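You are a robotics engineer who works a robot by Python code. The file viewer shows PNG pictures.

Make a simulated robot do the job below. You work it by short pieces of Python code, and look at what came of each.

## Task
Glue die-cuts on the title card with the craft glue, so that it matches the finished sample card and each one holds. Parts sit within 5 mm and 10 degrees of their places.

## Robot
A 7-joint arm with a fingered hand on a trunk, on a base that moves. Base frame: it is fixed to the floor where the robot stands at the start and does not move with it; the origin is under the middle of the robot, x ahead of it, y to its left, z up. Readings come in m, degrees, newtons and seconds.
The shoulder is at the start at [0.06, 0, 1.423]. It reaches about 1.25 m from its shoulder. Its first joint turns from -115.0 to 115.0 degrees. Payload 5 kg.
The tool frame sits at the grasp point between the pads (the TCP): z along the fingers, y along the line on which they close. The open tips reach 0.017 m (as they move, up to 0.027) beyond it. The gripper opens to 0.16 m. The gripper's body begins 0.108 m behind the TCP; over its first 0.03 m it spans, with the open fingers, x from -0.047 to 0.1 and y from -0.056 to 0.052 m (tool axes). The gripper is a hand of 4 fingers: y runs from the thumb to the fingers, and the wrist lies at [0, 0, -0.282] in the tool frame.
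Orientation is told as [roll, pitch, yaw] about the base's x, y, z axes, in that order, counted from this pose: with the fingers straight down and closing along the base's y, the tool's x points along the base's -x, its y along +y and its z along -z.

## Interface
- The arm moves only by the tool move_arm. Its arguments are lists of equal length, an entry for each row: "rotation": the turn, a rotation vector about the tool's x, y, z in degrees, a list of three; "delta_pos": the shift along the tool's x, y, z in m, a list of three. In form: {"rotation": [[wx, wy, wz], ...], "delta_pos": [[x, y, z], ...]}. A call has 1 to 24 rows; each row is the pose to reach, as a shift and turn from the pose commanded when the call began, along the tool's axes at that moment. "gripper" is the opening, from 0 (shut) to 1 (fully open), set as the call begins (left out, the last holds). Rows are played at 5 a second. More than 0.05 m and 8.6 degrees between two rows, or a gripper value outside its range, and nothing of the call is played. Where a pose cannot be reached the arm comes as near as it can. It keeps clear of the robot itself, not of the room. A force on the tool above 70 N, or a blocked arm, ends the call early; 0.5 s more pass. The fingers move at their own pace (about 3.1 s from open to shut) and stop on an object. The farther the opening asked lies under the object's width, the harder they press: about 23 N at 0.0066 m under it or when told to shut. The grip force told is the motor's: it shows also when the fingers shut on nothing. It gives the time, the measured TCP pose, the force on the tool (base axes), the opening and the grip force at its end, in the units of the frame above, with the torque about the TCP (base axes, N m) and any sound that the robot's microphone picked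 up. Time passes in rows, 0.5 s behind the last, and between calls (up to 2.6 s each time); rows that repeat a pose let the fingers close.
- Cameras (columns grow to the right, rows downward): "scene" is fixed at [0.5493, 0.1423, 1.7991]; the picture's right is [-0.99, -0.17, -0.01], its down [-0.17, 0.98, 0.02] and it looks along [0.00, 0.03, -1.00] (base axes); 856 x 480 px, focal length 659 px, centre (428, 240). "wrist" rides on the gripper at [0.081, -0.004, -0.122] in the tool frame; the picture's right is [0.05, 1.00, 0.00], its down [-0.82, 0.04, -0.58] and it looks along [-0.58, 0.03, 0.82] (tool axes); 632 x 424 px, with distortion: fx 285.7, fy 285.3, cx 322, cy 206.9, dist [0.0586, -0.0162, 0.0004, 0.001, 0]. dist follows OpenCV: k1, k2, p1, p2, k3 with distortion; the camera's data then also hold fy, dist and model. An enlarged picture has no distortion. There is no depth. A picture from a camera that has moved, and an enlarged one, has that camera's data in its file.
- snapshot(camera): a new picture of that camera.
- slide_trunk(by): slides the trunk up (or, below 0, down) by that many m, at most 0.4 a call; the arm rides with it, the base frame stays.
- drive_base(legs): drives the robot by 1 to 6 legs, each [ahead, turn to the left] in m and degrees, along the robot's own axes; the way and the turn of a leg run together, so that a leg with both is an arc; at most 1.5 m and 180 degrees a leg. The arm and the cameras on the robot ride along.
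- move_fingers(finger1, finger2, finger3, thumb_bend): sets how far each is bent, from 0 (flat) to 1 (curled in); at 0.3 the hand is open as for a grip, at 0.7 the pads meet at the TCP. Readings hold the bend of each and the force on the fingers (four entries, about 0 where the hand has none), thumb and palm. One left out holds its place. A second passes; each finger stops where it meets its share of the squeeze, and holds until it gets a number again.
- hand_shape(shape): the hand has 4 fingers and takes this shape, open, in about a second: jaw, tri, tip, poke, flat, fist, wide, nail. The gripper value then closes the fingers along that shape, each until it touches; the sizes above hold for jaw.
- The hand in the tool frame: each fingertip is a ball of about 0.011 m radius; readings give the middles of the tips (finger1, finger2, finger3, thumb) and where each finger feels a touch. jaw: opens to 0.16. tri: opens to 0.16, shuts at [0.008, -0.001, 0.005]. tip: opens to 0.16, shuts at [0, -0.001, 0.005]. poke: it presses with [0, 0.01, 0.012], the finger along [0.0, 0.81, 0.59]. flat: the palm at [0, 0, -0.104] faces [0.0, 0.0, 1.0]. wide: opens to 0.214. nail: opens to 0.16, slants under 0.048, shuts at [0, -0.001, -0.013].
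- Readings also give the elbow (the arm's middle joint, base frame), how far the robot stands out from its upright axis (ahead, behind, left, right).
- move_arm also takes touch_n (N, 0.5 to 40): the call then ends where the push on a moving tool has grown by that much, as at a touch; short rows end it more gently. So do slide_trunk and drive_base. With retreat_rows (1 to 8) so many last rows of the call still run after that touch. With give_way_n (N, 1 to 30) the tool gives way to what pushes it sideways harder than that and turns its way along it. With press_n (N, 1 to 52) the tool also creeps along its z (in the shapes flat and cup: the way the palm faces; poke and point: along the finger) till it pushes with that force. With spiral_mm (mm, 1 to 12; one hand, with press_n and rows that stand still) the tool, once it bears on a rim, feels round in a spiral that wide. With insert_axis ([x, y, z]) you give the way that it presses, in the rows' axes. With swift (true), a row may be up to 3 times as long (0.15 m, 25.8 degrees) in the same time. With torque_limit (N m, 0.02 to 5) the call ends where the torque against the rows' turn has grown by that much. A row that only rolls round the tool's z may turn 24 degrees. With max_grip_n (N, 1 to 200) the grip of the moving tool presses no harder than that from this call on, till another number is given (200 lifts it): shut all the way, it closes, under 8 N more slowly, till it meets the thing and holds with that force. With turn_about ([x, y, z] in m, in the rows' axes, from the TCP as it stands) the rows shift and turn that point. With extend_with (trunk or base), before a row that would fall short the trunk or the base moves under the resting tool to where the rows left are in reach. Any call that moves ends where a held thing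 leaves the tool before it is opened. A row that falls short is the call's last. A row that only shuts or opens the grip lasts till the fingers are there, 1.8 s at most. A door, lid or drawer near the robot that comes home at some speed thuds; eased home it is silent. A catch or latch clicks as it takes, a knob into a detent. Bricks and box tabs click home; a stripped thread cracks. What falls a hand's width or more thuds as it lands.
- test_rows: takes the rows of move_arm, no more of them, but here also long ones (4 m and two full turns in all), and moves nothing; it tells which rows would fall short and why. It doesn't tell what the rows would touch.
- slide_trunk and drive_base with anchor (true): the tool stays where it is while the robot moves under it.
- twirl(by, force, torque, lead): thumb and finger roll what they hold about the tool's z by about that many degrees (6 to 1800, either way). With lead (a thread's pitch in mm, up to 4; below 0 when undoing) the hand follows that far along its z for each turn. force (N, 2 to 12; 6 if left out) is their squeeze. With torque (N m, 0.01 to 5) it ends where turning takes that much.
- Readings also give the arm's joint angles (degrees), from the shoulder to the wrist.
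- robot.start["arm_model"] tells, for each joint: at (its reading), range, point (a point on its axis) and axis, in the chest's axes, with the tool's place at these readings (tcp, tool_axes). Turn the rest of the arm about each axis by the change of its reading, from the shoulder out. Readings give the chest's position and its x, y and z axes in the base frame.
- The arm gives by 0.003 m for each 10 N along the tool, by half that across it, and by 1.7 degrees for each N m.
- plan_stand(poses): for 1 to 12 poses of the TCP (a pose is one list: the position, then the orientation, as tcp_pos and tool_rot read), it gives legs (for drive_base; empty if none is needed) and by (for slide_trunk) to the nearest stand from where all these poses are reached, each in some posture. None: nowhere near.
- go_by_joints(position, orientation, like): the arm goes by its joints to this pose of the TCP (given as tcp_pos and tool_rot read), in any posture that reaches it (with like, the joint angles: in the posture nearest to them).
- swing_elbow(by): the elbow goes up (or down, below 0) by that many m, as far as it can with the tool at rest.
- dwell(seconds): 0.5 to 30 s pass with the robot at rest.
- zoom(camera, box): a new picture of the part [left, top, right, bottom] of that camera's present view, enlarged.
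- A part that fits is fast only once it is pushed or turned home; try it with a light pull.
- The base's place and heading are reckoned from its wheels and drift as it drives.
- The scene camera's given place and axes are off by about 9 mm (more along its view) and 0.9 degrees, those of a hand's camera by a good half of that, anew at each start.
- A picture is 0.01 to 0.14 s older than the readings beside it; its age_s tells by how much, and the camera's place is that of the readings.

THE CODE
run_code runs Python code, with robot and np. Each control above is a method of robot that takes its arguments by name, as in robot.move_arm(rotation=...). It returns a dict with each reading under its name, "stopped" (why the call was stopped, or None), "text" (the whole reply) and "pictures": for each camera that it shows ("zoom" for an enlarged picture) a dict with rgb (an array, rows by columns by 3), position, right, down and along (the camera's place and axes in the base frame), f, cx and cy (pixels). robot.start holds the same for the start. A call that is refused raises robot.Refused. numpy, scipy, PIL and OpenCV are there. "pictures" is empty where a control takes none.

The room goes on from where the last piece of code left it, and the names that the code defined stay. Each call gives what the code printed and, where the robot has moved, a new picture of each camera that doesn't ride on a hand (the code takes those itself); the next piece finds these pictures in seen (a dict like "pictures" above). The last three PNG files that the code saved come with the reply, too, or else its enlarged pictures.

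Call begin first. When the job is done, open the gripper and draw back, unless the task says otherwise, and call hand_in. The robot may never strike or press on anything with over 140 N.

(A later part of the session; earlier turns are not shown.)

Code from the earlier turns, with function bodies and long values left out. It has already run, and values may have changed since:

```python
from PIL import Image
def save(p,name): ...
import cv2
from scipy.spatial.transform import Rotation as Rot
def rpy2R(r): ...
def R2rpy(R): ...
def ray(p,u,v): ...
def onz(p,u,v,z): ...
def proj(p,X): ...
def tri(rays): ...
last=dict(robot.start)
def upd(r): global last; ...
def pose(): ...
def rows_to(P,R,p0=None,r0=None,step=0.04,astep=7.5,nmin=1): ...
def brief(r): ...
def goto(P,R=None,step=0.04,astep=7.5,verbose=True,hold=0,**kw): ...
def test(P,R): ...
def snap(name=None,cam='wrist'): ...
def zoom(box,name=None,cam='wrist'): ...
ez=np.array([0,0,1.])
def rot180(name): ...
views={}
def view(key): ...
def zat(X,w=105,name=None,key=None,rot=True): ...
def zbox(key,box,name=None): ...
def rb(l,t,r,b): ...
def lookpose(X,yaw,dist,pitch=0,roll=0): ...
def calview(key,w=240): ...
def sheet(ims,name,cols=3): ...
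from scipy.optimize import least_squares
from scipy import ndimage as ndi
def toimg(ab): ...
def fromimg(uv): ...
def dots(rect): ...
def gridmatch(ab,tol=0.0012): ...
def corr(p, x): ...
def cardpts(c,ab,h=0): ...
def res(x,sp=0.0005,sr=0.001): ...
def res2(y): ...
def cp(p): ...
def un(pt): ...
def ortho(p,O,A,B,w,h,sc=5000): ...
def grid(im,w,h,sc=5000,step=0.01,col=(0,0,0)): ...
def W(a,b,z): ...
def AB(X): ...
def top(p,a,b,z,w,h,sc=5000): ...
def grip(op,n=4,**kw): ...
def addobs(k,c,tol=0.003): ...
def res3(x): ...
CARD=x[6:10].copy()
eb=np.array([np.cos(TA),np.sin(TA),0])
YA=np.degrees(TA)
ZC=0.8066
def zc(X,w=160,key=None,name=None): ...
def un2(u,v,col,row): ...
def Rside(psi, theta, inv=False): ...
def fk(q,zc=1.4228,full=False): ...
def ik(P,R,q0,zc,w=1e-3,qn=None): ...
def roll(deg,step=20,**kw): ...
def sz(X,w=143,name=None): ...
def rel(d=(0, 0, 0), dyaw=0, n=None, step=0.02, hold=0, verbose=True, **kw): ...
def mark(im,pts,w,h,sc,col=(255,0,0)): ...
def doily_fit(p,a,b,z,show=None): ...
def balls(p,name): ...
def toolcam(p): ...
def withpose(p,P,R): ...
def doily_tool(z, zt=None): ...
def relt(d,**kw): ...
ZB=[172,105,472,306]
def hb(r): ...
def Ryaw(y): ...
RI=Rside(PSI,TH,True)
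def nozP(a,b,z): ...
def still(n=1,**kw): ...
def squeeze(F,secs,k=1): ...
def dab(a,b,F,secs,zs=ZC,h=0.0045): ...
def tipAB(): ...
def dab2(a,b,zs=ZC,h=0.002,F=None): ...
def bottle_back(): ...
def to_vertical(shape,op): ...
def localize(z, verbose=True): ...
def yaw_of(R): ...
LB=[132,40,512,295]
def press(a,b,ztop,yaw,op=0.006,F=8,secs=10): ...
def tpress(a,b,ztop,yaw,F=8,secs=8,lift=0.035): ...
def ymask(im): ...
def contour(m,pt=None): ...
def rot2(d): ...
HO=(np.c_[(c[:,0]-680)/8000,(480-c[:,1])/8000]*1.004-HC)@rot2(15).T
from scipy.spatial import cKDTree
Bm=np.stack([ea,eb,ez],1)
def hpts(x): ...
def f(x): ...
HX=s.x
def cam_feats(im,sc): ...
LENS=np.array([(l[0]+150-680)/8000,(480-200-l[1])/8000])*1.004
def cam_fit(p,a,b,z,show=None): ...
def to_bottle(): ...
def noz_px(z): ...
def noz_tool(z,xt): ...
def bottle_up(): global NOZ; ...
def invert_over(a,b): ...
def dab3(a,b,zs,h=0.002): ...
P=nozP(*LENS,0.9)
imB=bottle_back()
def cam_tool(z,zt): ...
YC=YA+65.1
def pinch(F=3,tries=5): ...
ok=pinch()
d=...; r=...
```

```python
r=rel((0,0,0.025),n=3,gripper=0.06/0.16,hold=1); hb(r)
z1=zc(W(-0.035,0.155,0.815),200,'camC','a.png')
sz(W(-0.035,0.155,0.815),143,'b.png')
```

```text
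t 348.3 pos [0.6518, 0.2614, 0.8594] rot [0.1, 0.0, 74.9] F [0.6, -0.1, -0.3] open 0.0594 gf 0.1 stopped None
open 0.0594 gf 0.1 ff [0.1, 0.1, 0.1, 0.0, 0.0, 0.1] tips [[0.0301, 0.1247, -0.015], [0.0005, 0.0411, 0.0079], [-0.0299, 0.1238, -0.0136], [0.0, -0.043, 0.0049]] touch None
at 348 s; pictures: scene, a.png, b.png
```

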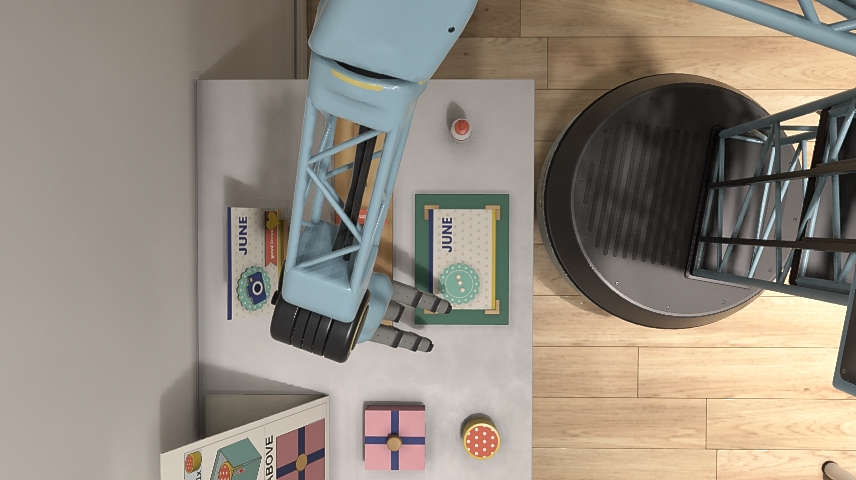

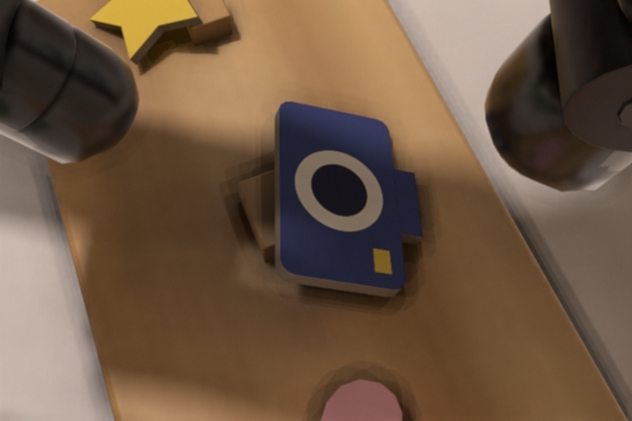

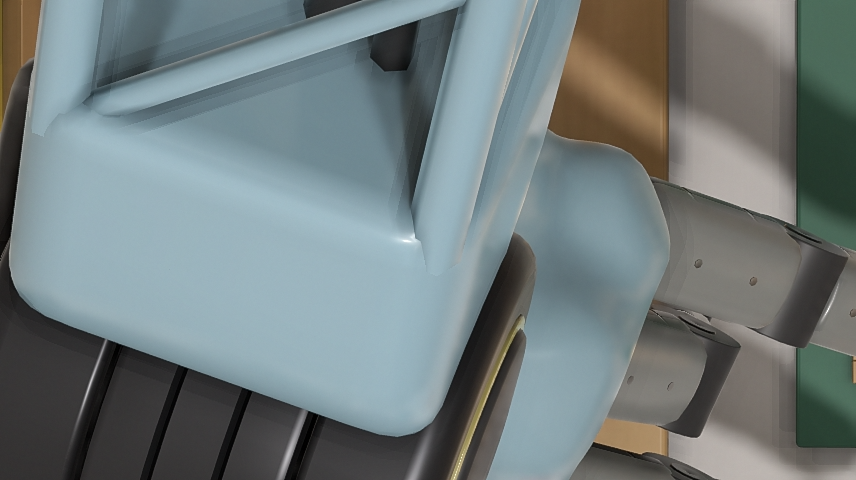

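```python
def bmask(im):
    f=ndi.gaussian_filter(im.astype(float),(0.7,0.7,0)); m=ndi.binary_opening(f[...,2]/np.maximum(f[...,0],1)>1.12,iterations=1)
    lab,n=ndi.label(m); return lab==1+np.argmax(ndi.sum(m,lab,range(1,n+1)))
def allc(m): return np.vstack([c[:,0] for c in cv2.findContours(m.astype(np.uint8),cv2.RETR_LIST,cv2.CHAIN_APPROX_NONE)[0] if len(c)>40]).astype(float)
q=cp(views['camB']['p']); cc0,an0,_,_=cam_fit(q,-0.0395,0.1475,0.8185)
imt=top(q,*cc0,0.8185,0.07,0.07,8000); c=allc(bmask(imt)); CO=np.c_[c[:,0]/8000-0.035,0.035-c[:,1]/8000]@rot2(-an0).T; print(CO.min(0),CO.max(0))
def part_R(x): return Rot.from_rotvec([x[3],x[4],0]).as_matrix()@Rot.from_euler('z',x[5]).as_matrix()
def ppts(O,x): return (np.c_[O,np.zeros(len(O))]@part_R(x).T+x[:3])@Bm.T+[CARD[0],CARD[1],0]
def fit6(O,qs,cs,x0):
    def f(x): return np.concatenate([cKDTree(proj(q,ppts(O,x))).query(c)[0] for q,c in zip(qs,cs)])/2
    s=least_squares(f,x0,x_scale=[1e-3]*3+[.02]*3,loss='soft_l1'); return s.x,np.sqrt(np.mean(s.fun**2))*2
def over(q,O,x,col=(255,0,0)):
    im=q['rgb'].copy()
    for u_,v_ in proj(q,ppts(O,x)).round().astype(int):
        if 0<=v_<im.shape[0] and 0<=u_<im.shape[1]: im[v_,u_]=col
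    return im[::-1,::-1]
c1=allc(bmask(z1['rgb']))[::2]
CX,e=fit6(CO,[z1],[c1],np.r_[-0.035,0.158,0.817,np.radians(-20),0,np.radians(-25)]); print(CX[:3],np.degrees(CX[3:]),e)
Image.fromarray(over(z1,CO,CX)).save('a.png')
def mkcloud(O,x): return np.vstack([np.c_[O,-np.ones(len(O))*t]@part_R(x).T+x[:3] for t in np.linspace(0,0.003,7)])
cl=mkcloud(CO,CX); print(cl.min(0),cl.max(0),part_R(CX).round(3))
for nm,pt in dict(L=(-0.021,0),R=(0.021,0),Lb=(-0.021,-0.009),Rb=(0.021,-0.009),B=(0,-0.0135),T=(0,0.018)).items(): print(nm,(part_R(CX)@np.r_[pt,0]+CX[:3]).round(4))
```

```text
[-0.02059264 -0.01308985] [0.02080417 0.01779055]
[-0.03640405  0.16098524  0.81807115] [-22.29285754   0.09466011 -21.20677066] 0.5047990645665361
[-0.05915579  0.14264273  0.80807553] [-0.01339154  0.17859573  0.82510236] [[ 0.932  0.361  0.002]
 [-0.335  0.862  0.379]
 [ 0.136 -0.354  0.925]]
L [-0.056   0.168   0.8152]
R [-0.0168  0.154   0.8209]
Lb [-0.0592  0.1603  0.8184]
Rb [-0.0201  0.1462  0.8241]
B [-0.0413  0.1493  0.8229]
T [-0.0299  0.1765  0.8117]
at 348 s; pictures: a.png
```

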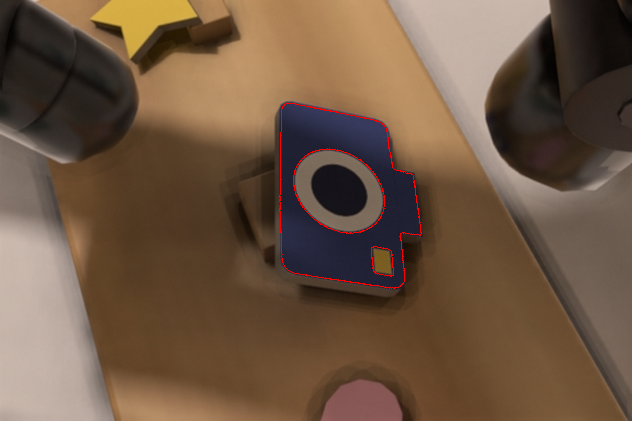

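```python
goto(W(-0.045,0.12,0.875),None,verbose=False)
upd(robot.hand_shape(shape='nail'))
OP=0.032
r=grip(OP,1); 
for i in range(3):
    if abs(last['opening']-OP)<0.0015: break
    r=grip(OP,1) if False else upd(robot.dwell(seconds=0.5))
hb(last)
vh=part_R(CX)[:,1].copy(); vh[2]=0; vh/=np.linalg.norm(vh); tl=np.radians(14)
yt=Bm@(-(vh*np.cos(tl)-np.array([0,0,np.sin(tl)]))); zt=Bm@(-(vh*np.sin(tl)+np.array([0,0,np.cos(tl)])))
RN=np.stack([np.cross(yt,zt),yt,zt],1); print(R2rpy(RN))
Tt=part_R(CX)@np.r_[0,0.0178,0]+CX[:3]
nt=Tt+0.003*vh; nt[2]=0.8087
THN=np.array([0,-(OP/2+0.004),-0.0006])
Pg=W(*nt)-RN@THN; print(AB(Pg))
goto(Pg+[0,0,0.025],RN,step=0.025,verbose=False)
goto(Pg+[0,0,0.014],RN,step=0.01,hold=1); hb(last)
ZN=[192,120,452,294]
def tool6(z,O,maskf,x0R,x0t):
    # 6-dof part pose in the tool frame
    q=toolcam(z); c=allc(maskf(z['rgb']))[::2]
    def pts(x): return np.c_[O,np.zeros(len(O))]@(Rot.from_rotvec(x[3:]).as_matrix()@x0R).T+x[:3]
    def f(x): return cKDTree(proj(q,pts(x))).query(c)[0]/2
    s=least_squares(f,np.r_[x0t,0,0,0],x_scale=[1e-3]*3+[.02]*3,loss='cauchy')
    im=z['rgb'].copy()
    for u_,v_ in proj(q,pts(s.x)).round().astype(int):
        if 0<=v_<im.shape[0] and 0<=u_<im.shape[1]: im[v_,u_]=(255,0,0)
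    return Rot.from_rotvec(s.x[3:]).as_matrix()@x0R,s.x[:3],im[::-1,::-1],np.median(s.fun)*2
P,R=pose(); z=zoom([192,90,452,264])
Rp,tp,im,e=tool6(z,CO,bmask,R.T@Bm@part_R(CX),R.T@(W(*CX[:3])-P)); Image.fromarray(im).save('a.png')
print(tp,Rp.round(3),e,'T',(Rp@[0,0.0178,0]+tp).round(4),'B',(Rp@[0,-0.0131,0]+tp).round(4),AB(P+R@tp))
```

```text
open 0.033 gf 0.0 ff [0.1, 0.0, 0.1, 0.0, 0.0, 0.1] tips [[0.0301, 0.1227, -0.0148], [-0.0004, 0.0261, -0.0119], [-0.0299, 0.1194, -0.0111], [-0.0007, -0.0296, -0.0148]] touch None
[14.         0.        77.3670653]
[-0.03636744  0.1610726   0.81295626]
t 355.9 pos [0.6575, 0.2623, 0.8266] rot [13.9, -0.1, 77.3] F [0.1, 0.4, -0.6] open 0.0324 gf 0.0 stopped None
open 0.0324 gf 0.0 ff [0.0, 0.0, 0.1, 0.1, 0.0, 0.1] tips [[0.0302, 0.1249, -0.0144], [-0.0004, 0.0261, -0.0119], [-0.0308, 0.1231, -0.0132], [0.0006, -0.0295, -0.0137]] touch None
[ 0.00028669 -0.00215601  0.00868574] [[ 0.988  0.002 -0.155]
 [-0.015 -0.994 -0.112]
 [-0.154  0.113 -0.982]] 0.3841094663078066 T [ 0.0003 -0.0198  0.0107] B [0.0003 0.0109 0.0072] [-0.03636952  0.16248451  0.81765019]
at 356 s; pictures: scene, a.png
```

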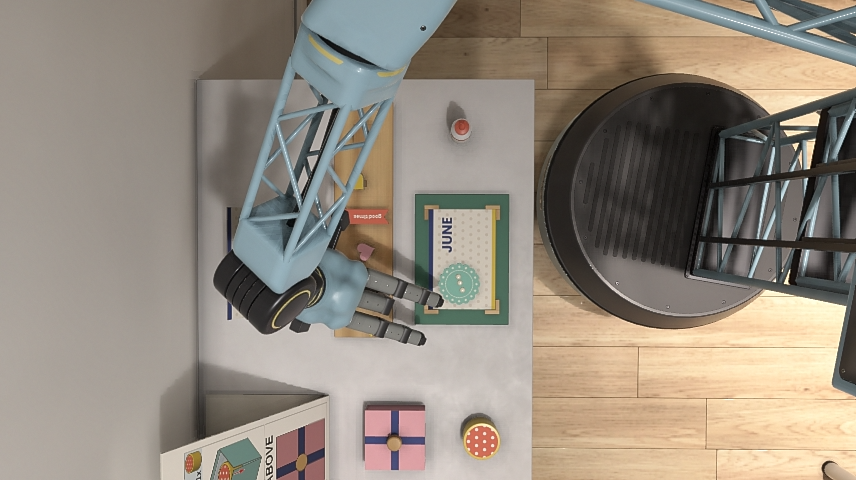

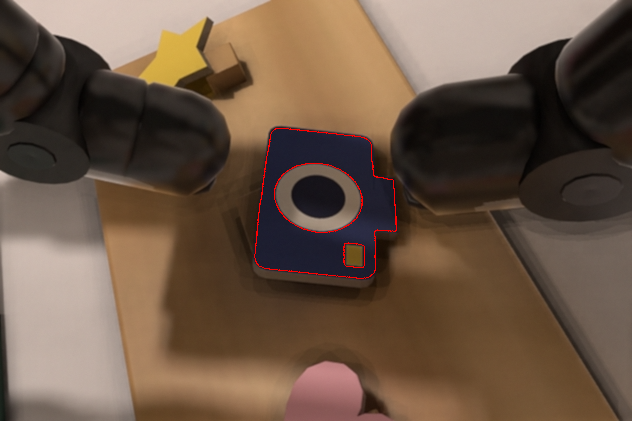

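```python
Tn=Rp@[0,0.0178,0]+tp
e=R@(Tn-np.array([0,-0.0172,-0.0035]))+[0,0,-0.002]
r=rel(e,n=8,touch_n=1.5); hb(r)
P,R=pose(); Rp,tp,im,e=tool6(zoom(ZN),CO,bmask,Rp,tp-(Tn-np.array([0,-0.0172,-0.0035]))); Image.fromarray(im).save('a.png')
print(tp,Rp.round(3),e,'T',(Rp@[0,0.0178,0]+tp).round(4),'B',(Rp@[0,-0.0131,0]+tp).round(4),AB(P+R@tp))
```

```text
t 358.0 pos [0.6571, 0.263, 0.8141] rot [13.9, -0.1, 77.3] F [-0.6, 0.0, -1.2] open 0.0319 gf 0.1 stopped stopped in row 8: the force on the tool changed by as much as was asked; the commanded pose now lies on the row's line, as far along as the tool got
open 0.0319 gf 0.1 ff [0.0, 0.0, 0.0, 0.0, 0.0, 0.1] tips [[0.0302, 0.1249, -0.0144], [-0.0004, 0.0261, -0.0119], [-0.0308, 0.1231, -0.0132], [0.0006, -0.0295, -0.0137]] touch None
[ 0.00180045  0.00114352 -0.00356364] [[ 0.988  0.002 -0.154]
 [-0.016 -0.993 -0.116]
 [-0.153  0.117 -0.981]] 0.4278311677444479 T [ 0.0018 -0.0165 -0.0015] B [ 0.0018  0.0142 -0.0051] [-0.03581387  0.16137831  0.81783085]
at 358 s; pictures: scene, a.png
```

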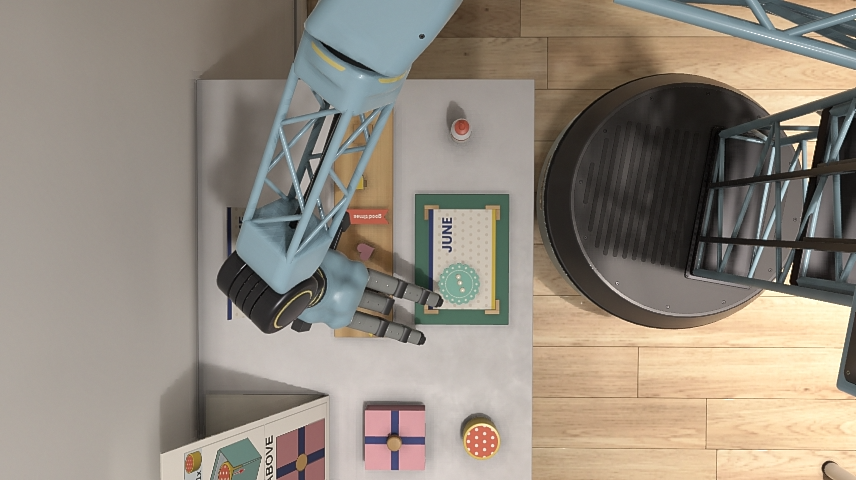

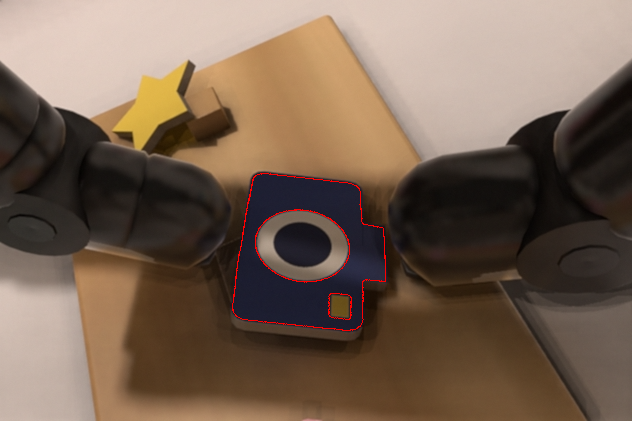

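```python
def cstate(z=None):
    global Rp,tp
    P,R=pose(); Rp,tp,im,e=tool6(zoom(ZN),CO,bmask,Rp,tp); Image.fromarray(im).save('a.png')
    print(tp.round(4),'n',Rp[:,2].round(3),round(e,2),'T',(Rp@[0,0.0178,0]+tp).round(4),'B',(Rp@[0,-0.0131,0]+tp).round(4),AB(P+R@tp).round(4))
r=rel(pose()[1]@[0.001,0.0012,0]+[0,0,-0.004],n=4,touch_n=2.5); hb(r)
cstate()
```

```text
t 359.1 pos [0.6558, 0.2628, 0.8143] rot [13.9, -0.1, 77.3] F [1.4, 0.7, 0.8] open 0.0321 gf 0.1 stopped stopped in row 3: the force on the tool changed by as much as was asked; the commanded pose now lies on the row's line, as far along as the tool got
open 0.0321 gf 0.1 ff [0.1, 0.0, 0.0, 0.1, 0.6, 0.1] tips [[0.0302, 0.1249, -0.0144], [-0.0004, 0.0261, -0.0119], [-0.0308, 0.1231, -0.0132], [0.0006, -0.0295, -0.0137]] touch [None, None, None, [0.001, -0.0322, -0.0028]]
[ 0.0016  0.0001 -0.0043] n [-0.154 -0.118 -0.981] 0.45 T [ 0.0016 -0.0175 -0.0021] B [ 0.0016  0.0131 -0.0058] [-0.0356  0.1612  0.8185]
at 359 s; pictures: scene, a.png
```

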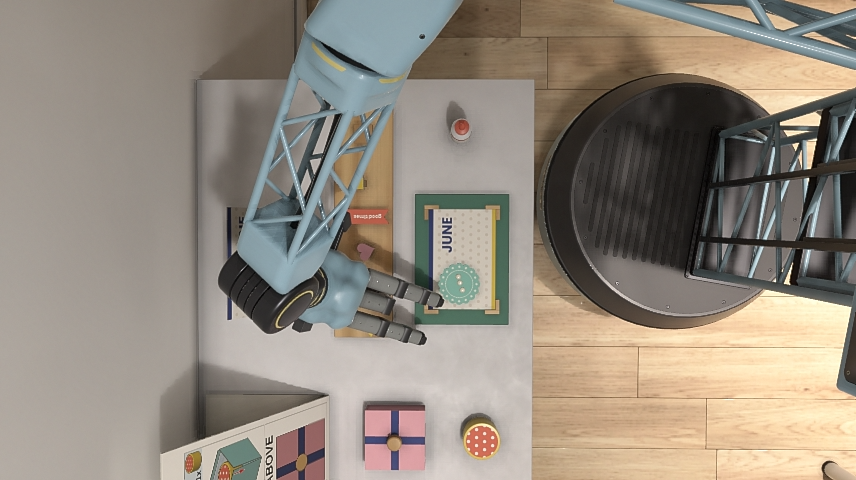

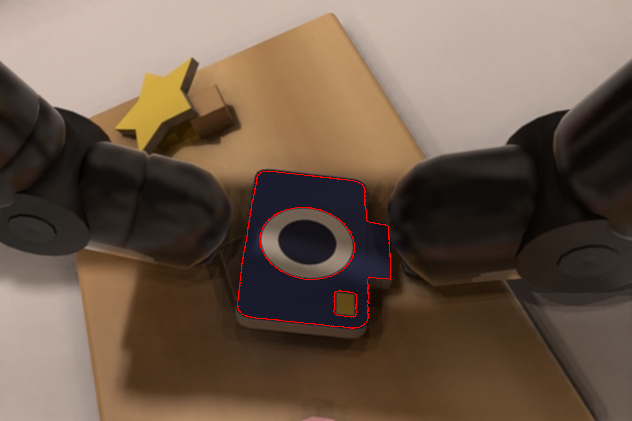

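```python
r=still(5,press_n=3); brief(r); hb(r); cstate()
r=still(5,press_n=3,gripper=0,max_grip_n=4); brief(r); hb(r); cstate()
```

```text
t 360.3 pos [0.6559, 0.2624, 0.8139] rot [13.7, 0.0, 77.2] F [1.1, -0.4, 4.3] open 0.0323 gf 0.0 stopped None
open 0.0323 gf 0.0 ff [0.0, 0.0, 0.0, 0.0, 3.2, 0.0] tips [[0.0302, 0.1249, -0.0144], [-0.0004, 0.0261, -0.0119], [-0.0308, 0.1231, -0.0132], [0.0001, -0.0278, -0.014]] touch [None, None, None, [0.0005, -0.0311, -0.0013]]
[ 0.0011  0.0003 -0.0044] n [-0.154 -0.124 -0.98 ] 0.41 T [ 0.0012 -0.0173 -0.0022] B [ 0.0011  0.0133 -0.006 ] [-0.0357  0.1613  0.8182]
t 362.2 pos [0.6548, 0.2636, 0.8129] rot [13.8, -0.1, 77.2] F [0.6, -0.3, 3.4] open 0.0245 gf 3.9 stopped None
open 0.0245 gf 3.9 ff [0.1, 3.4, 0.0, 0.0, 5.3, 0.1] tips [[0.0293, 0.1087, -0.002], [-0.0002, 0.0223, -0.0123], [-0.0302, 0.1105, -0.0043], [0.0008, -0.0256, -0.0149]] touch [None, [-0.0003, 0.0139, -0.0075], None, [0.0006, -0.0212, -0.0029]]
[ 0.001   0.0012 -0.006 ] n [-0.159 -0.123 -0.98 ] 0.45 T [ 0.001  -0.0165 -0.0038] B [ 0.001   0.0142 -0.0076] [-0.0374  0.16    0.819 ]
at 362 s; pictures: scene, a.png
```

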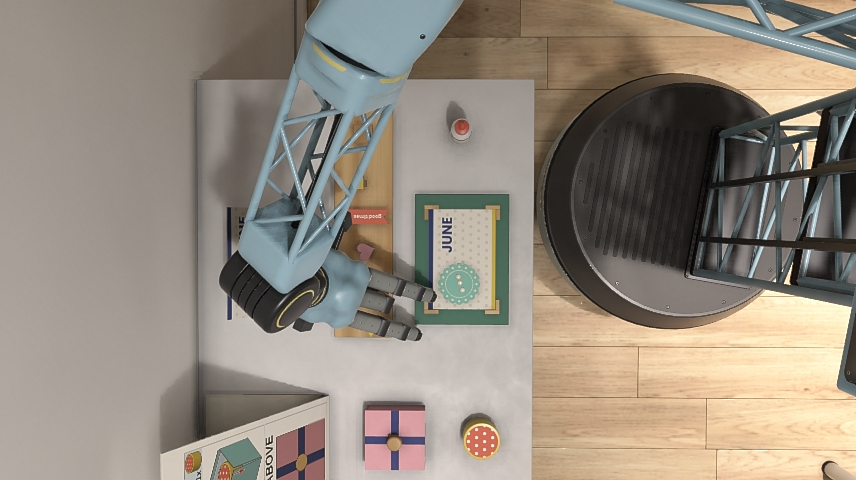

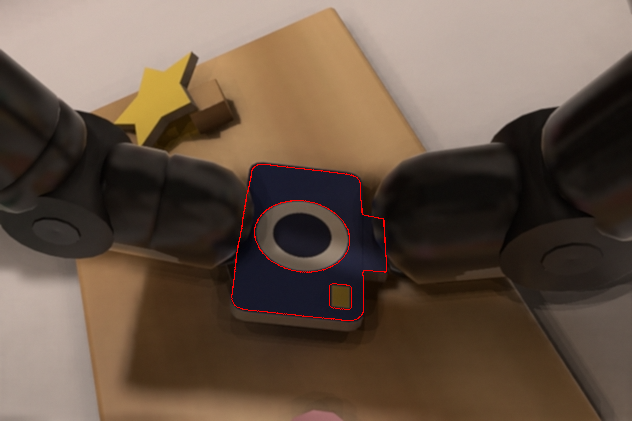

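```python
r=rel((0,0,0.012),n=5,hold=1); hb(r); cstate()
```

```text
t 363.7 pos [0.6557, 0.262, 0.8235] rot [13.9, -0.1, 77.2] F [-0.3, 0.0, -0.6] open 0.0241 gf 3.8 stopped None
open 0.0241 gf 3.8 ff [0.1, 2.6, 0.0, 0.1, 2.3, 0.0] tips [[0.0304, 0.1081, -0.0022], [-0.0004, 0.0212, -0.0112], [-0.0302, 0.1055, -0.001], [0.0002, -0.0252, -0.0141]] touch [None, [-0.0009, 0.0134, -0.0051], None, [0.0007, -0.0171, -0.0025]]
[ 0.0007  0.0012 -0.0047] n [-0.141 -0.095 -0.985] 0.51 T [ 0.0006 -0.0165 -0.003 ] B [ 0.0008  0.0143 -0.006 ] [-0.036   0.1604  0.8284]
at 364 s; pictures: scene, a.png
```

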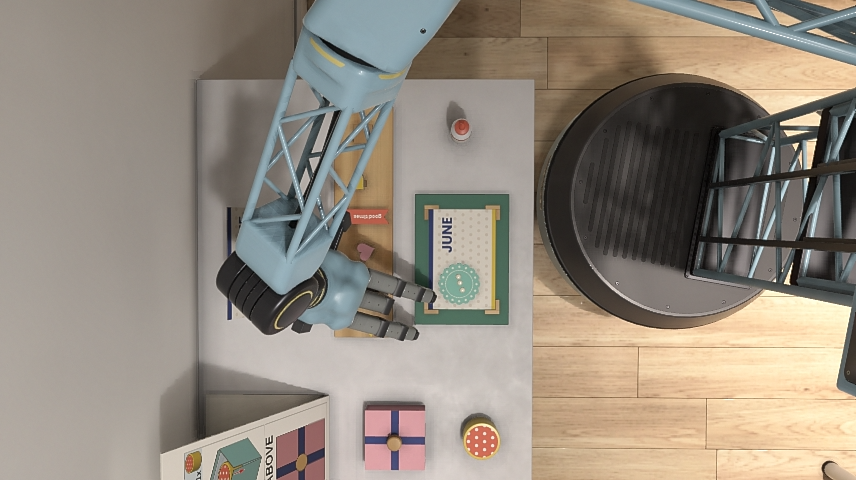

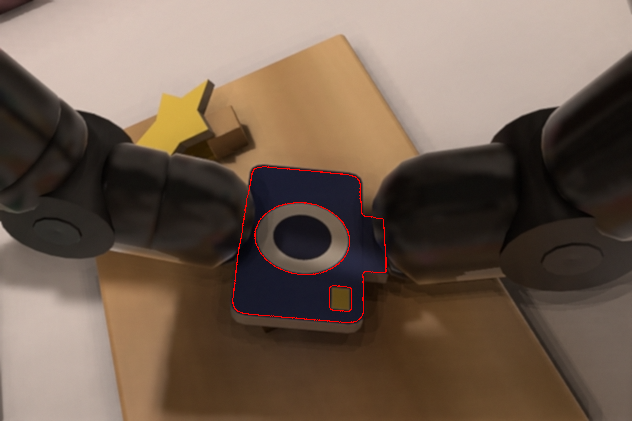

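```python
rel(0.03*ez-0.01*eb,n=3,verbose=False)
def place_R(Rp,ang,tilt_x,pitch_frac):
    # hand orientation: idle side raised by tilt_x deg, part's pitch mostly levelled, part heading = ang
    n=Rp[:,2]; pit=np.degrees(np.arctan2(n[0],-n[2]))*pitch_frac
    best=None
    for sp in (1,-1):
        R=Ryaw(0)@Rot.from_euler('x',-tilt_x,degrees=True).as_matrix()@Rot.from_euler('y',sp*pit,degrees=True).as_matrix()
        if best is None or (R@n)[2]>(best@n)[2]: best=R
    u=Bm.T@best@Rp[:,0]
    return Rot.from_euler('z',ang-np.degrees(np.arctan2(u[1],u[0])),degrees=True).as_matrix()@best
RP=place_R(Rp,15.1,2.5,0.8); print(R2rpy(RP),(RP@[0,1,0]).round(3),(Bm.T@RP@Rp).round(3))
assert (RP@[0,1,0])[2]>0
tg=W(LENS[0],LENS[1],0); Pt=tg-RP@tp; Pt[2]=0.852
goto(Pt,RP,step=0.022,astep=6,verbose=False)
Pt[2]=0.820
goto(Pt,RP,step=0.012,hold=1); hb(last); print(last['joint angles'])
def rel_state(O,maskf):
    global Rp,tp,P,R
    Rp,tp,im,e=tool6(zoom(ZN),O,maskf,Rp,tp); Image.fromarray(im).save('a.png')
    z=zoom(LB,'b.png'); rot180('b.png'); P,R=localize(z); M=Bm.T@R@Rp
    print('tool',tp.round(4),round(e,2),'part at',AB(P+R@tp).round(4),'ang',np.degrees(np.arctan2(M[1,0],M[0,0])).round(2),'n',M[:,2].round(3),'tcp z',P[2].round(4))
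rel_state(CO,bmask); print(LENS)
```

```text
[  2.51618042  -6.49914437 113.61404533] [-0.913 -0.405  0.044] [[ 0.965 -0.255 -0.06 ]
 [ 0.26   0.957  0.128]
 [ 0.025 -0.139  0.99 ]]
t 367.6 pos [0.4995, 0.2354, 0.8181] rot [3.1, -6.6, 113.7] F [-0.4, -0.1, 0.8] open 0.0241 gf 3.7 stopped None
open 0.0241 gf 3.7 ff [0.0, 2.6, 0.0, 0.0, 2.3, 0.0] tips [[0.0304, 0.1081, -0.0022], [-0.0004, 0.0212, -0.0112], [-0.0301, 0.1062, -0.0016], [0.0002, -0.0252, -0.0141]] touch [None, [-0.0011, 0.014, -0.0048], None, [0.0009, -0.017, -0.0033]]
[17.2, 83.7, 45.1, 114.6, -98.4, 41.3, -108.1]
loc n 21 d [-1.2  1.  -0.1] [ 0.   -0.    0.05]
tool [ 0.0012  0.0011 -0.0054] 0.48 part at [-0.0371  0.001   0.8233] ang 14.9 n [-0.039  0.136  0.99 ] tcp z 0.818
[-0.0363602  0.002223 ]
at 368 s; pictures: scene, a.png, b.png
```

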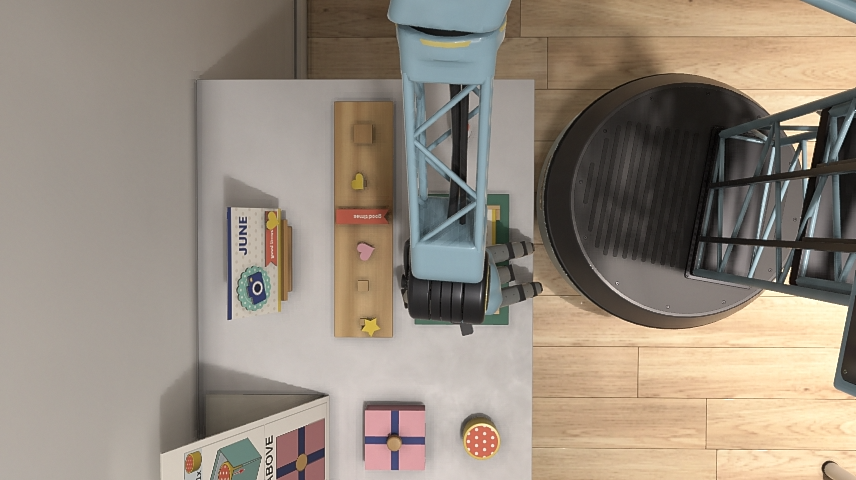

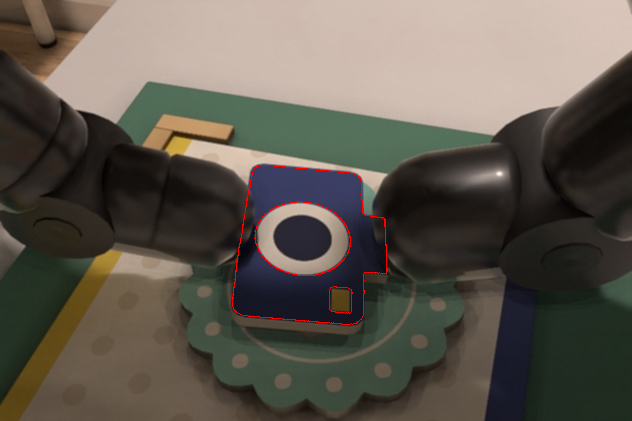

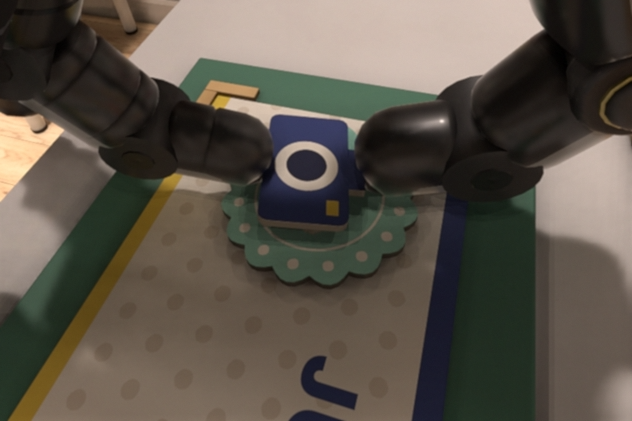

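```python
e=tg+0.0004*eb-(P+R@tp); e[2]=-0.005
rel(e,n=2,verbose=False)
r=rel((0,0,-0.006),n=4,touch_n=2); hb(r)
rel_state(CO,bmask)
err=np.linalg.norm((tg-(P+R@tp))[:2]); print(err)
if err<0.002:
    r=grip(0.034,1); hb(r)
    r=rel((0,0,0.025),n=4); 
    z=zoom([150,40,490,268],'a.png'); rot180('a.png'); P,R=localize(z); q=withpose(z,P,R)
    z2=withpose(zoom([212,90,432,238]),P,R)
    print(cam_fit(z2,*LENS,ZC+0.006,'b.png'),doily_fit(q,-0.0367,0.0042,ZC+0.003))
```

```text
t 369.9 pos [0.502, 0.2345, 0.808] rot [3.1, -6.5, 113.7] F [0.3, 1.0, 1.0] open 0.0233 gf 3.7 stopped stopped in row 4: the force on the tool changed by as much as was asked; the commanded pose now lies on the row's line, as far along as the tool got
open 0.0233 gf 3.7 ff [0.0, 2.2, 0.0, 0.0, 3.5, 0.0] tips [[0.0304, 0.1081, -0.0022], [0.0005, 0.0218, -0.012], [-0.0301, 0.1062, -0.0016], [-0.0006, -0.0255, -0.0151]] touch [None, [-0.002, 0.0149, -0.0014], None, [0.001, -0.0185, -0.0032]]
loc n 23 d [-0.9  1.2  1.3] [0.08 0.05 0.01]
tool [ 0.0012  0.0022 -0.0042] 0.63 part at [-0.0358  0.0024  0.8134] ang 13.69 n [ 0.011 -0.001  1.   ] tcp z 0.8093
0.0005967639546820739
open 0.0345 gf 0.1 ff [0.0, 0.0, 0.1, 0.1, 0.7, 0.0] tips [[0.0304, 0.1081, -0.0022], [0.0, 0.027, -0.0113], [-0.0301, 0.1062, -0.0016], [0.0002, -0.0328, -0.0154]] touch [None, None, None, [0.0035, -0.0295, -0.0028]]
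t 372.6 pos [0.5017, 0.2342, 0.8338] rot [3.1, -6.5, 113.7] F [-0.1, -0.3, -0.1] open 0.0339 gf 0.0 stopped None
loc n 23 d [-0.7  1.3 -0.4] [ 0.11 -0.02 -0.01]
(array([-0.03618737,  0.0020349 ]), np.float64(13.94503742196943), np.float64(0.017278226530782807), np.float64(0.019859653656335578)) (array([-0.03708624,  0.00444575]), np.float64(-0.09112791899865197), np.float64(0.026268058449807605), 13)
at 373 s; pictures: scene, a.png, b.png
```

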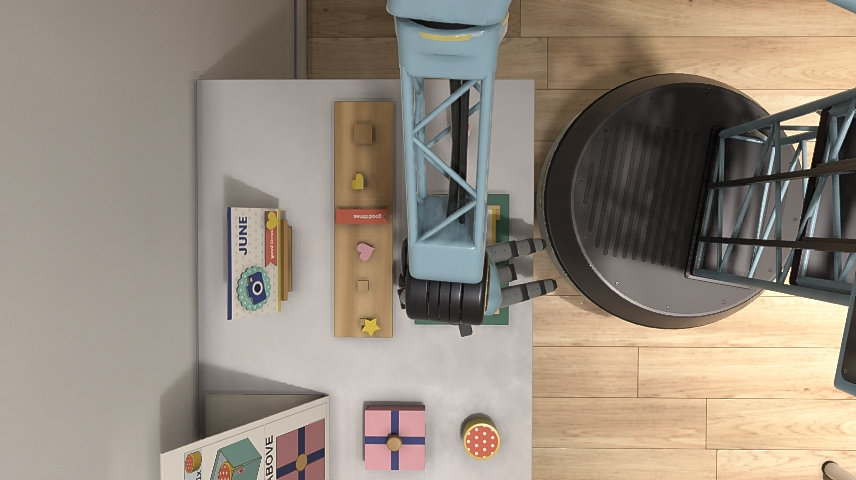

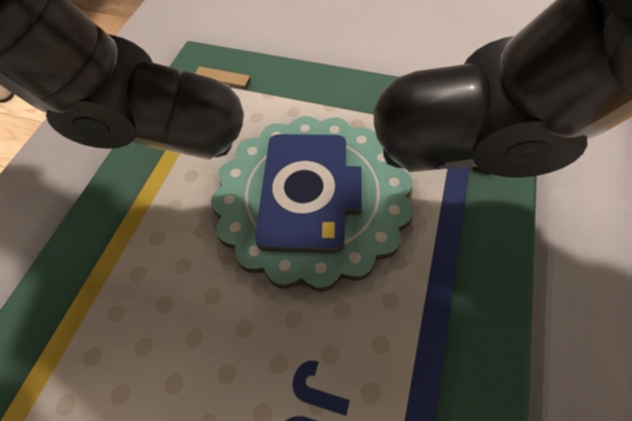

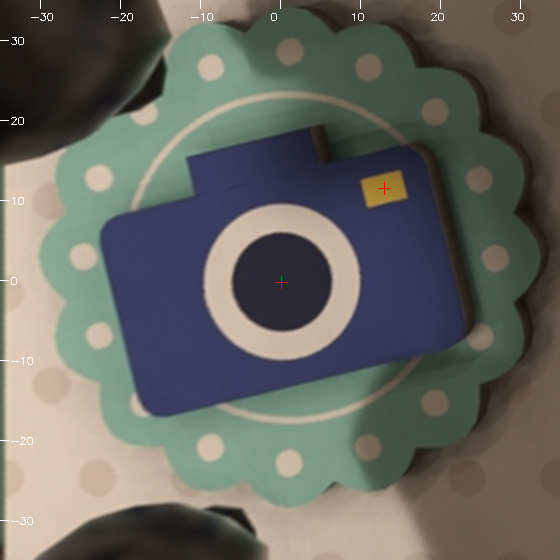

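```python
def npress(a,b,ztop,yaw,F=8,secs=12,lift=0.03):
    Rq=rpy2R([2,0,yaw]); op=last['opening']
    Pp=W(a,b,ztop)-Rq@np.array([0,-(op/2+0.010),-0.001])
    goto(Pp+[0,0,0.008],Rq,step=0.02,hold=1,verbose=False)
    r=rel((0,0,-0.013),n=6,touch_n=2.5,verbose=False); 
    r=upd(robot.move_arm(rotation=[[0,0,0]]*8,delta_pos=[[0,0,0]]*8,press_n=F))
    r=upd(robot.dwell(seconds=secs)); P,R=pose(); t=r.get('touch'); 
    print('press t',r['t'],r['mean force'],r['finger forces'],[None if x is None else AB(P+R@np.array(x)).round(4) for x in (t or [])])
    im=zoom(LB)['rgb'][::-1,::-1]
    rel((0,0,lift),n=max(2,int(lift/0.008)),verbose=False)
    return im
im=npress(LENS[0],LENS[1]+0.001,ZC+0.006,113)
goto(W(LENS[0],LENS[1],0.85),[0,0,100],hold=1,verbose=False)
z=zoom([150,20,490,248]); P,R=localize(z); q=withpose(z,P,R)
z2=withpose(zoom([212,70,432,218]),P,R)
print(cam_fit(z2,*LENS,ZC+0.006),doily_fit(q,-0.0367,0.0042,ZC+0.003))
sheet([im,z['rgb'][::-1,::-1]],'a.png',2)
```

```text
press t 389.0 [-1.35, -1.04, 10.3] [0.0, 0.0, 0.0, 0.0, 9.6, 0.1] [None, None, None, array([-0.038 ,  0.0055,  0.8119])]
loc n 26 d [-1.9  0.4  1.1] [-0.    0.04  0.02]
(array([-0.03615383,  0.00204025]), np.float64(14.057564830671046), np.float64(0.01725097870633691), np.float64(0.019868166689548217)) (array([-0.03706683,  0.00442521]), np.float64(-0.10452139852955267), np.float64(0.02626358238787145), 14)
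at 391 s; pictures: scene, a.png
```

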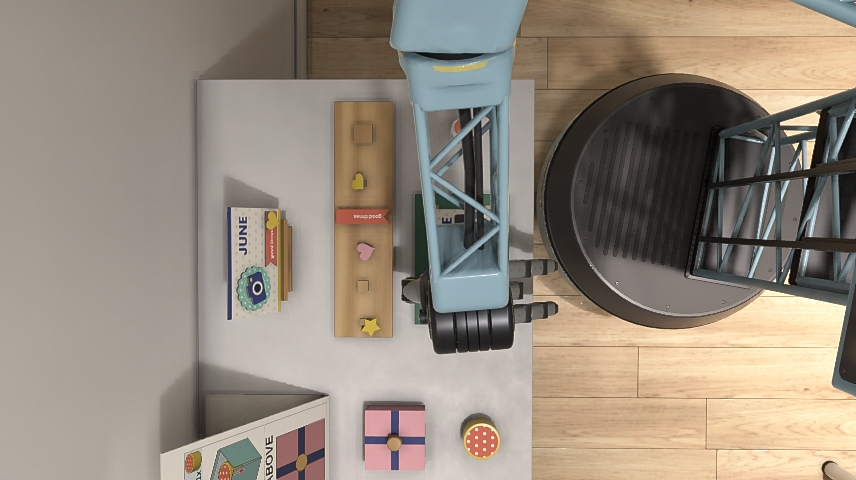

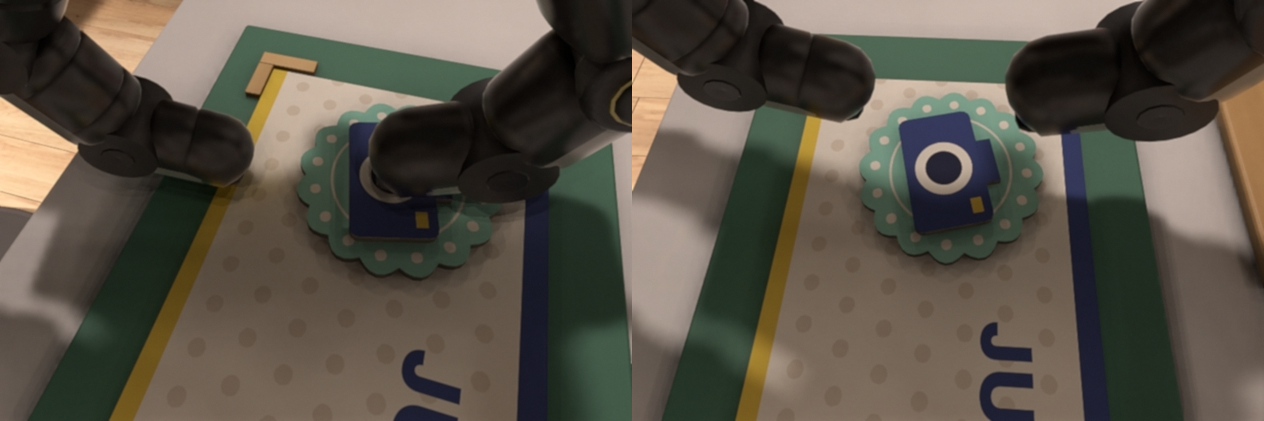

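```python
goto(W(0.02,0.06,0.90),[0,0,60],verbose=False)
upd(robot.hand_shape(shape='tip'))
RH=rpy2R([1.5,0,YA])
goto(W(0.06,0.10,0.90),RH,gripper=0.032/0.16,verbose=False)
def waitopen(op):
    for i in range(6):
        if abs(last['opening']-op)<0.002: break
        upd(robot.dwell(seconds=0.5))
waitopen(0.032)
goto(W(0.1193,0.1515,0.865),RH,step=0.02,verbose=False)
goto(W(0.1193,0.1515,0.847),RH,step=0.01,hold=1); hb(last)
HO2=HO*1.016
def ymask1(im):
    m=ndi.binary_opening(ymask(ndi.gaussian_filter(im,(0.6,0.6,0))),iterations=1); lab,n=ndi.label(m)
    # component nearest the picture's middle
    ar=ndi.sum(m,lab,range(1,n+1)); cs=np.array(ndi.center_of_mass(m,lab,range(1,n+1)))
    dd=np.linalg.norm(cs-np.array(m.shape)/2,axis=1)+1e4*(ar<1500)
    return ndi.binary_fill_holes(lab==1+np.argmin(dd))
P,R=pose(); HXw=HX[:6]+np.r_[0,0.001,-0.0028,0,0,0]
Rp,tp,im,e=tool6(zoom([242,125,402,232]),HO2,ymask1,R.T@Bm@part_R(HXw),R.T@(W(*HXw[:3])-P)); Image.fromarray(im).save('a.png')
cl=np.c_[HO2,np.zeros(len(HO2))]@Rp.T+tp
print(tp.round(4),Rp[:,2].round(3),e,AB(P+R@tp).round(4),'apex',cl[np.argmin(cl[:,1])].round(4),'ymax',cl[:,1].max().round(4),'lowest',((cl@R.T+P)[:,2].min()-0.0025).round(4))
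snap('b.png'); rot180('b.png')
```

```text
t 399.1 pos [0.6745, 0.1072, 0.8473] rot [1.8, 0.0, 9.8] F [0.2, 0.1, -0.1] open 0.0329 gf 0.0 stopped None
open 0.0329 gf 0.0 ff [0.1, 0.1, 0.0, 0.0, 0.0, 0.0] tips [[0.0292, 0.1238, -0.0155], [-0.0004, 0.026, 0.0056], [-0.0297, 0.1243, -0.0152], [0.0, -0.0294, 0.0038]] touch None
[-0.0027  0.0016  0.0273] [-0.583  0.033 -0.812] 0.5423530973807659 [0.1166 0.1549 0.8201] apex [-0.0011 -0.0119  0.0255] ymax 0.0121 lowest 0.8099
at 399 s; pictures: scene, a.png, b.png
```

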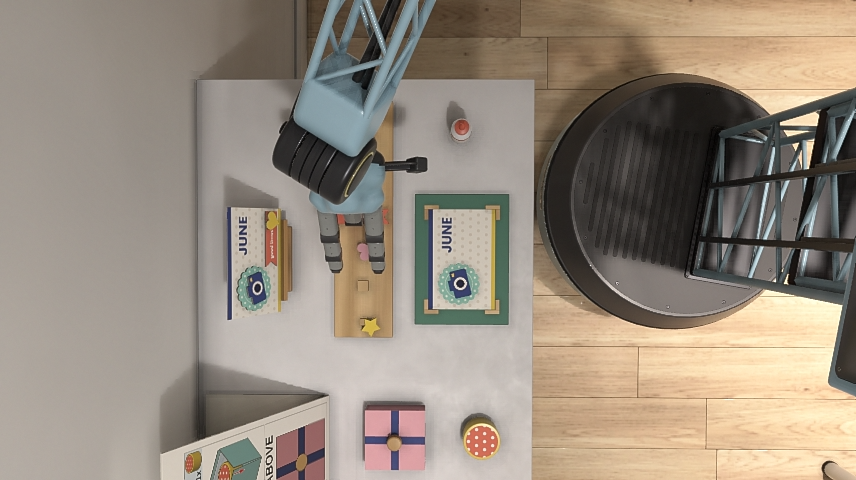

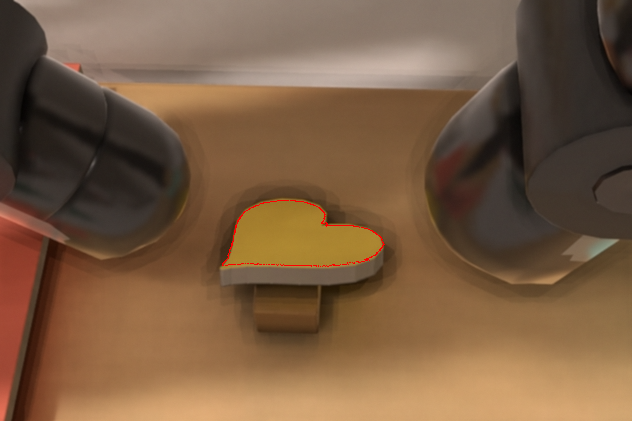

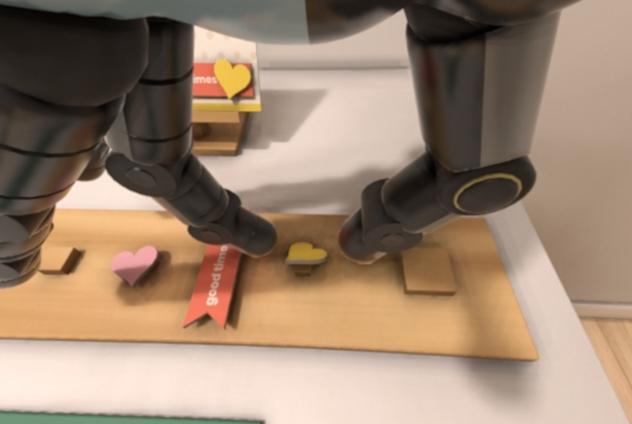

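```python
def hstate(box=[242,160,402,267]):
    global Rp,tp
    P,R=pose(); Rp,tp,im,e=tool6(zoom(box),HO2,ymask1,Rp,tp); Image.fromarray(im).save('a.png')
    cl=np.c_[HO2,np.zeros(len(HO2))]@Rp.T+tp
    print(tp.round(4),Rp[:,2].round(3),round(e,2),AB(P+R@tp).round(4),'apex',cl[np.argmin(cl[:,1])].round(4),'ymax',cl[:,1].max().round(4),'lowest',((cl@R.T+P)[:,2].min()-0.0025).round(4))
dv=np.array([-0.0014,0.0004,0.015]); relt(dv,n=3,hold=1); tp=tp-dv; hb(last); hstate()
dv=np.array([0,0,0.008]); r=relt(dv,n=5,touch_n=2); hb(r); tp=tp-dv*0.7; hstate()
snap('b.png'); rot180('b.png')
```

```text
t 400.4 pos [0.6747, 0.1082, 0.8317] rot [1.8, 0.0, 9.9] F [0.7, 0.4, -0.5] open 0.0329 gf 0.1 stopped None
open 0.0329 gf 0.1 ff [0.1, 0.0, 0.0, 0.1, 0.0, 0.0] tips [[0.0292, 0.1238, -0.0155], [-0.0004, 0.026, 0.0056], [-0.0297, 0.1243, -0.0152], [0.0, -0.0294, 0.0038]] touch None
[-0.002   0.0009  0.0131] [-0.575  0.03  -0.818] 0.61 [0.1168 0.1545 0.8187] apex [-0.0003 -0.0125  0.0113] ymax 0.0115 lowest 0.8085
t 401.8 pos [0.6761, 0.1073, 0.8275] rot [1.7, 0.0, 9.9] F [-0.4, 0.7, 0.8] open 0.0329 gf 0.1 stopped stopped in row 5: the force on the tool changed by as much as was asked; the commanded pose now lies on the row's line, as far along as the tool got
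open 0.0329 gf 0.1 ff [0.1, 0.1, 0.0, 0.0, 0.8, 0.0] tips [[0.0292, 0.1238, -0.0155], [-0.0004, 0.026, 0.0056], [-0.0297, 0.1243, -0.0152], [0.0, -0.0294, 0.0038]] touch [None, None, None, [0.0001, -0.0318, 0.0178]]
[-0.002   0.0009  0.007 ] [-0.578  0.029 -0.816] 0.58 [0.1181 0.1557 0.8205] apex [-0.0003 -0.0125  0.0053] ymax 0.0115 lowest 0.8103
at 402 s; pictures: scene, a.png, b.png
```

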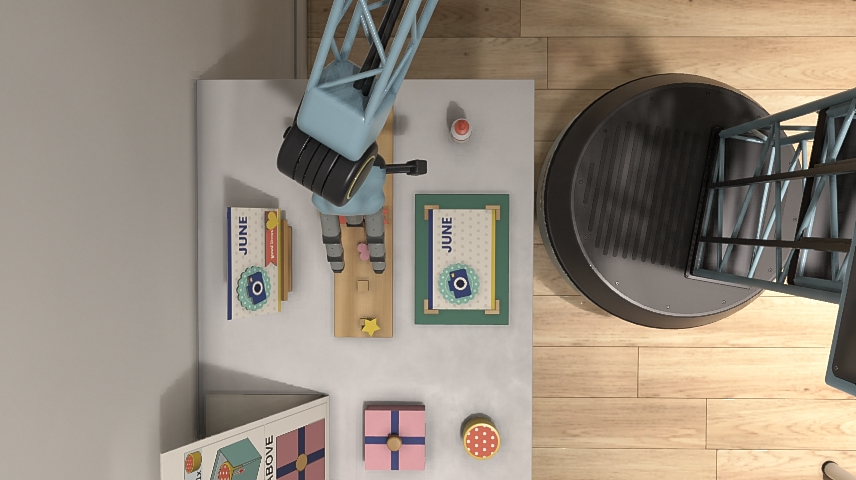

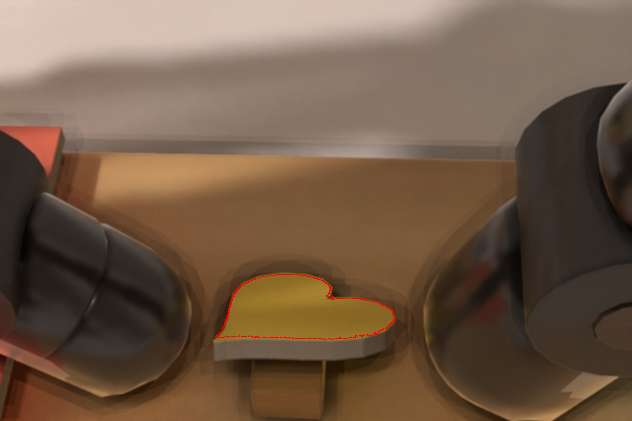

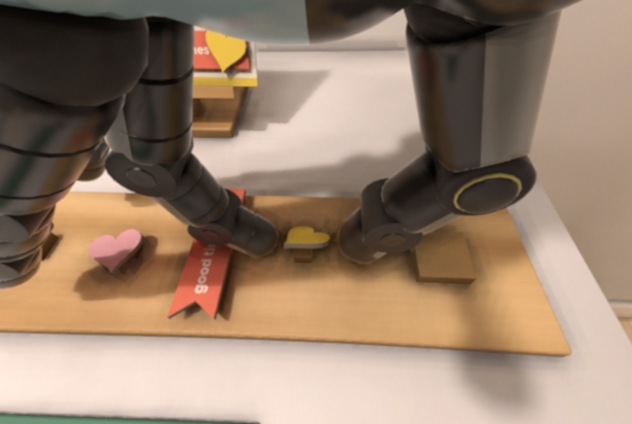

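```python
ok=pinch(2.5); hstate()
if ok:
    r=rel((0,0,0.012),n=5,hold=1); hb(r); hstate()
snap('b.png'); rot180('b.png')
```

```text
open 0.0165 gf 2.4 ff [0.0, 0.6, 0.0, 0.0, 0.0, 0.1] tips [[0.0293, 0.1124, -0.0057], [0.0003, 0.0154, 0.0045], [-0.0298, 0.1131, -0.0068], [0.0001, -0.0213, 0.0034]] touch [None, [0.0009, 0.0077, 0.0121], None, None]
[ 0.0011  0.0019 -0.0048] [-0.372  0.32  -0.871] 3.75 [0.1173 0.1527 0.8323] apex [ 0.0022 -0.0103 -0.0097] ymax 0.0134 lowest 0.8235
at 408 s; pictures: scene, a.png, b.png
```

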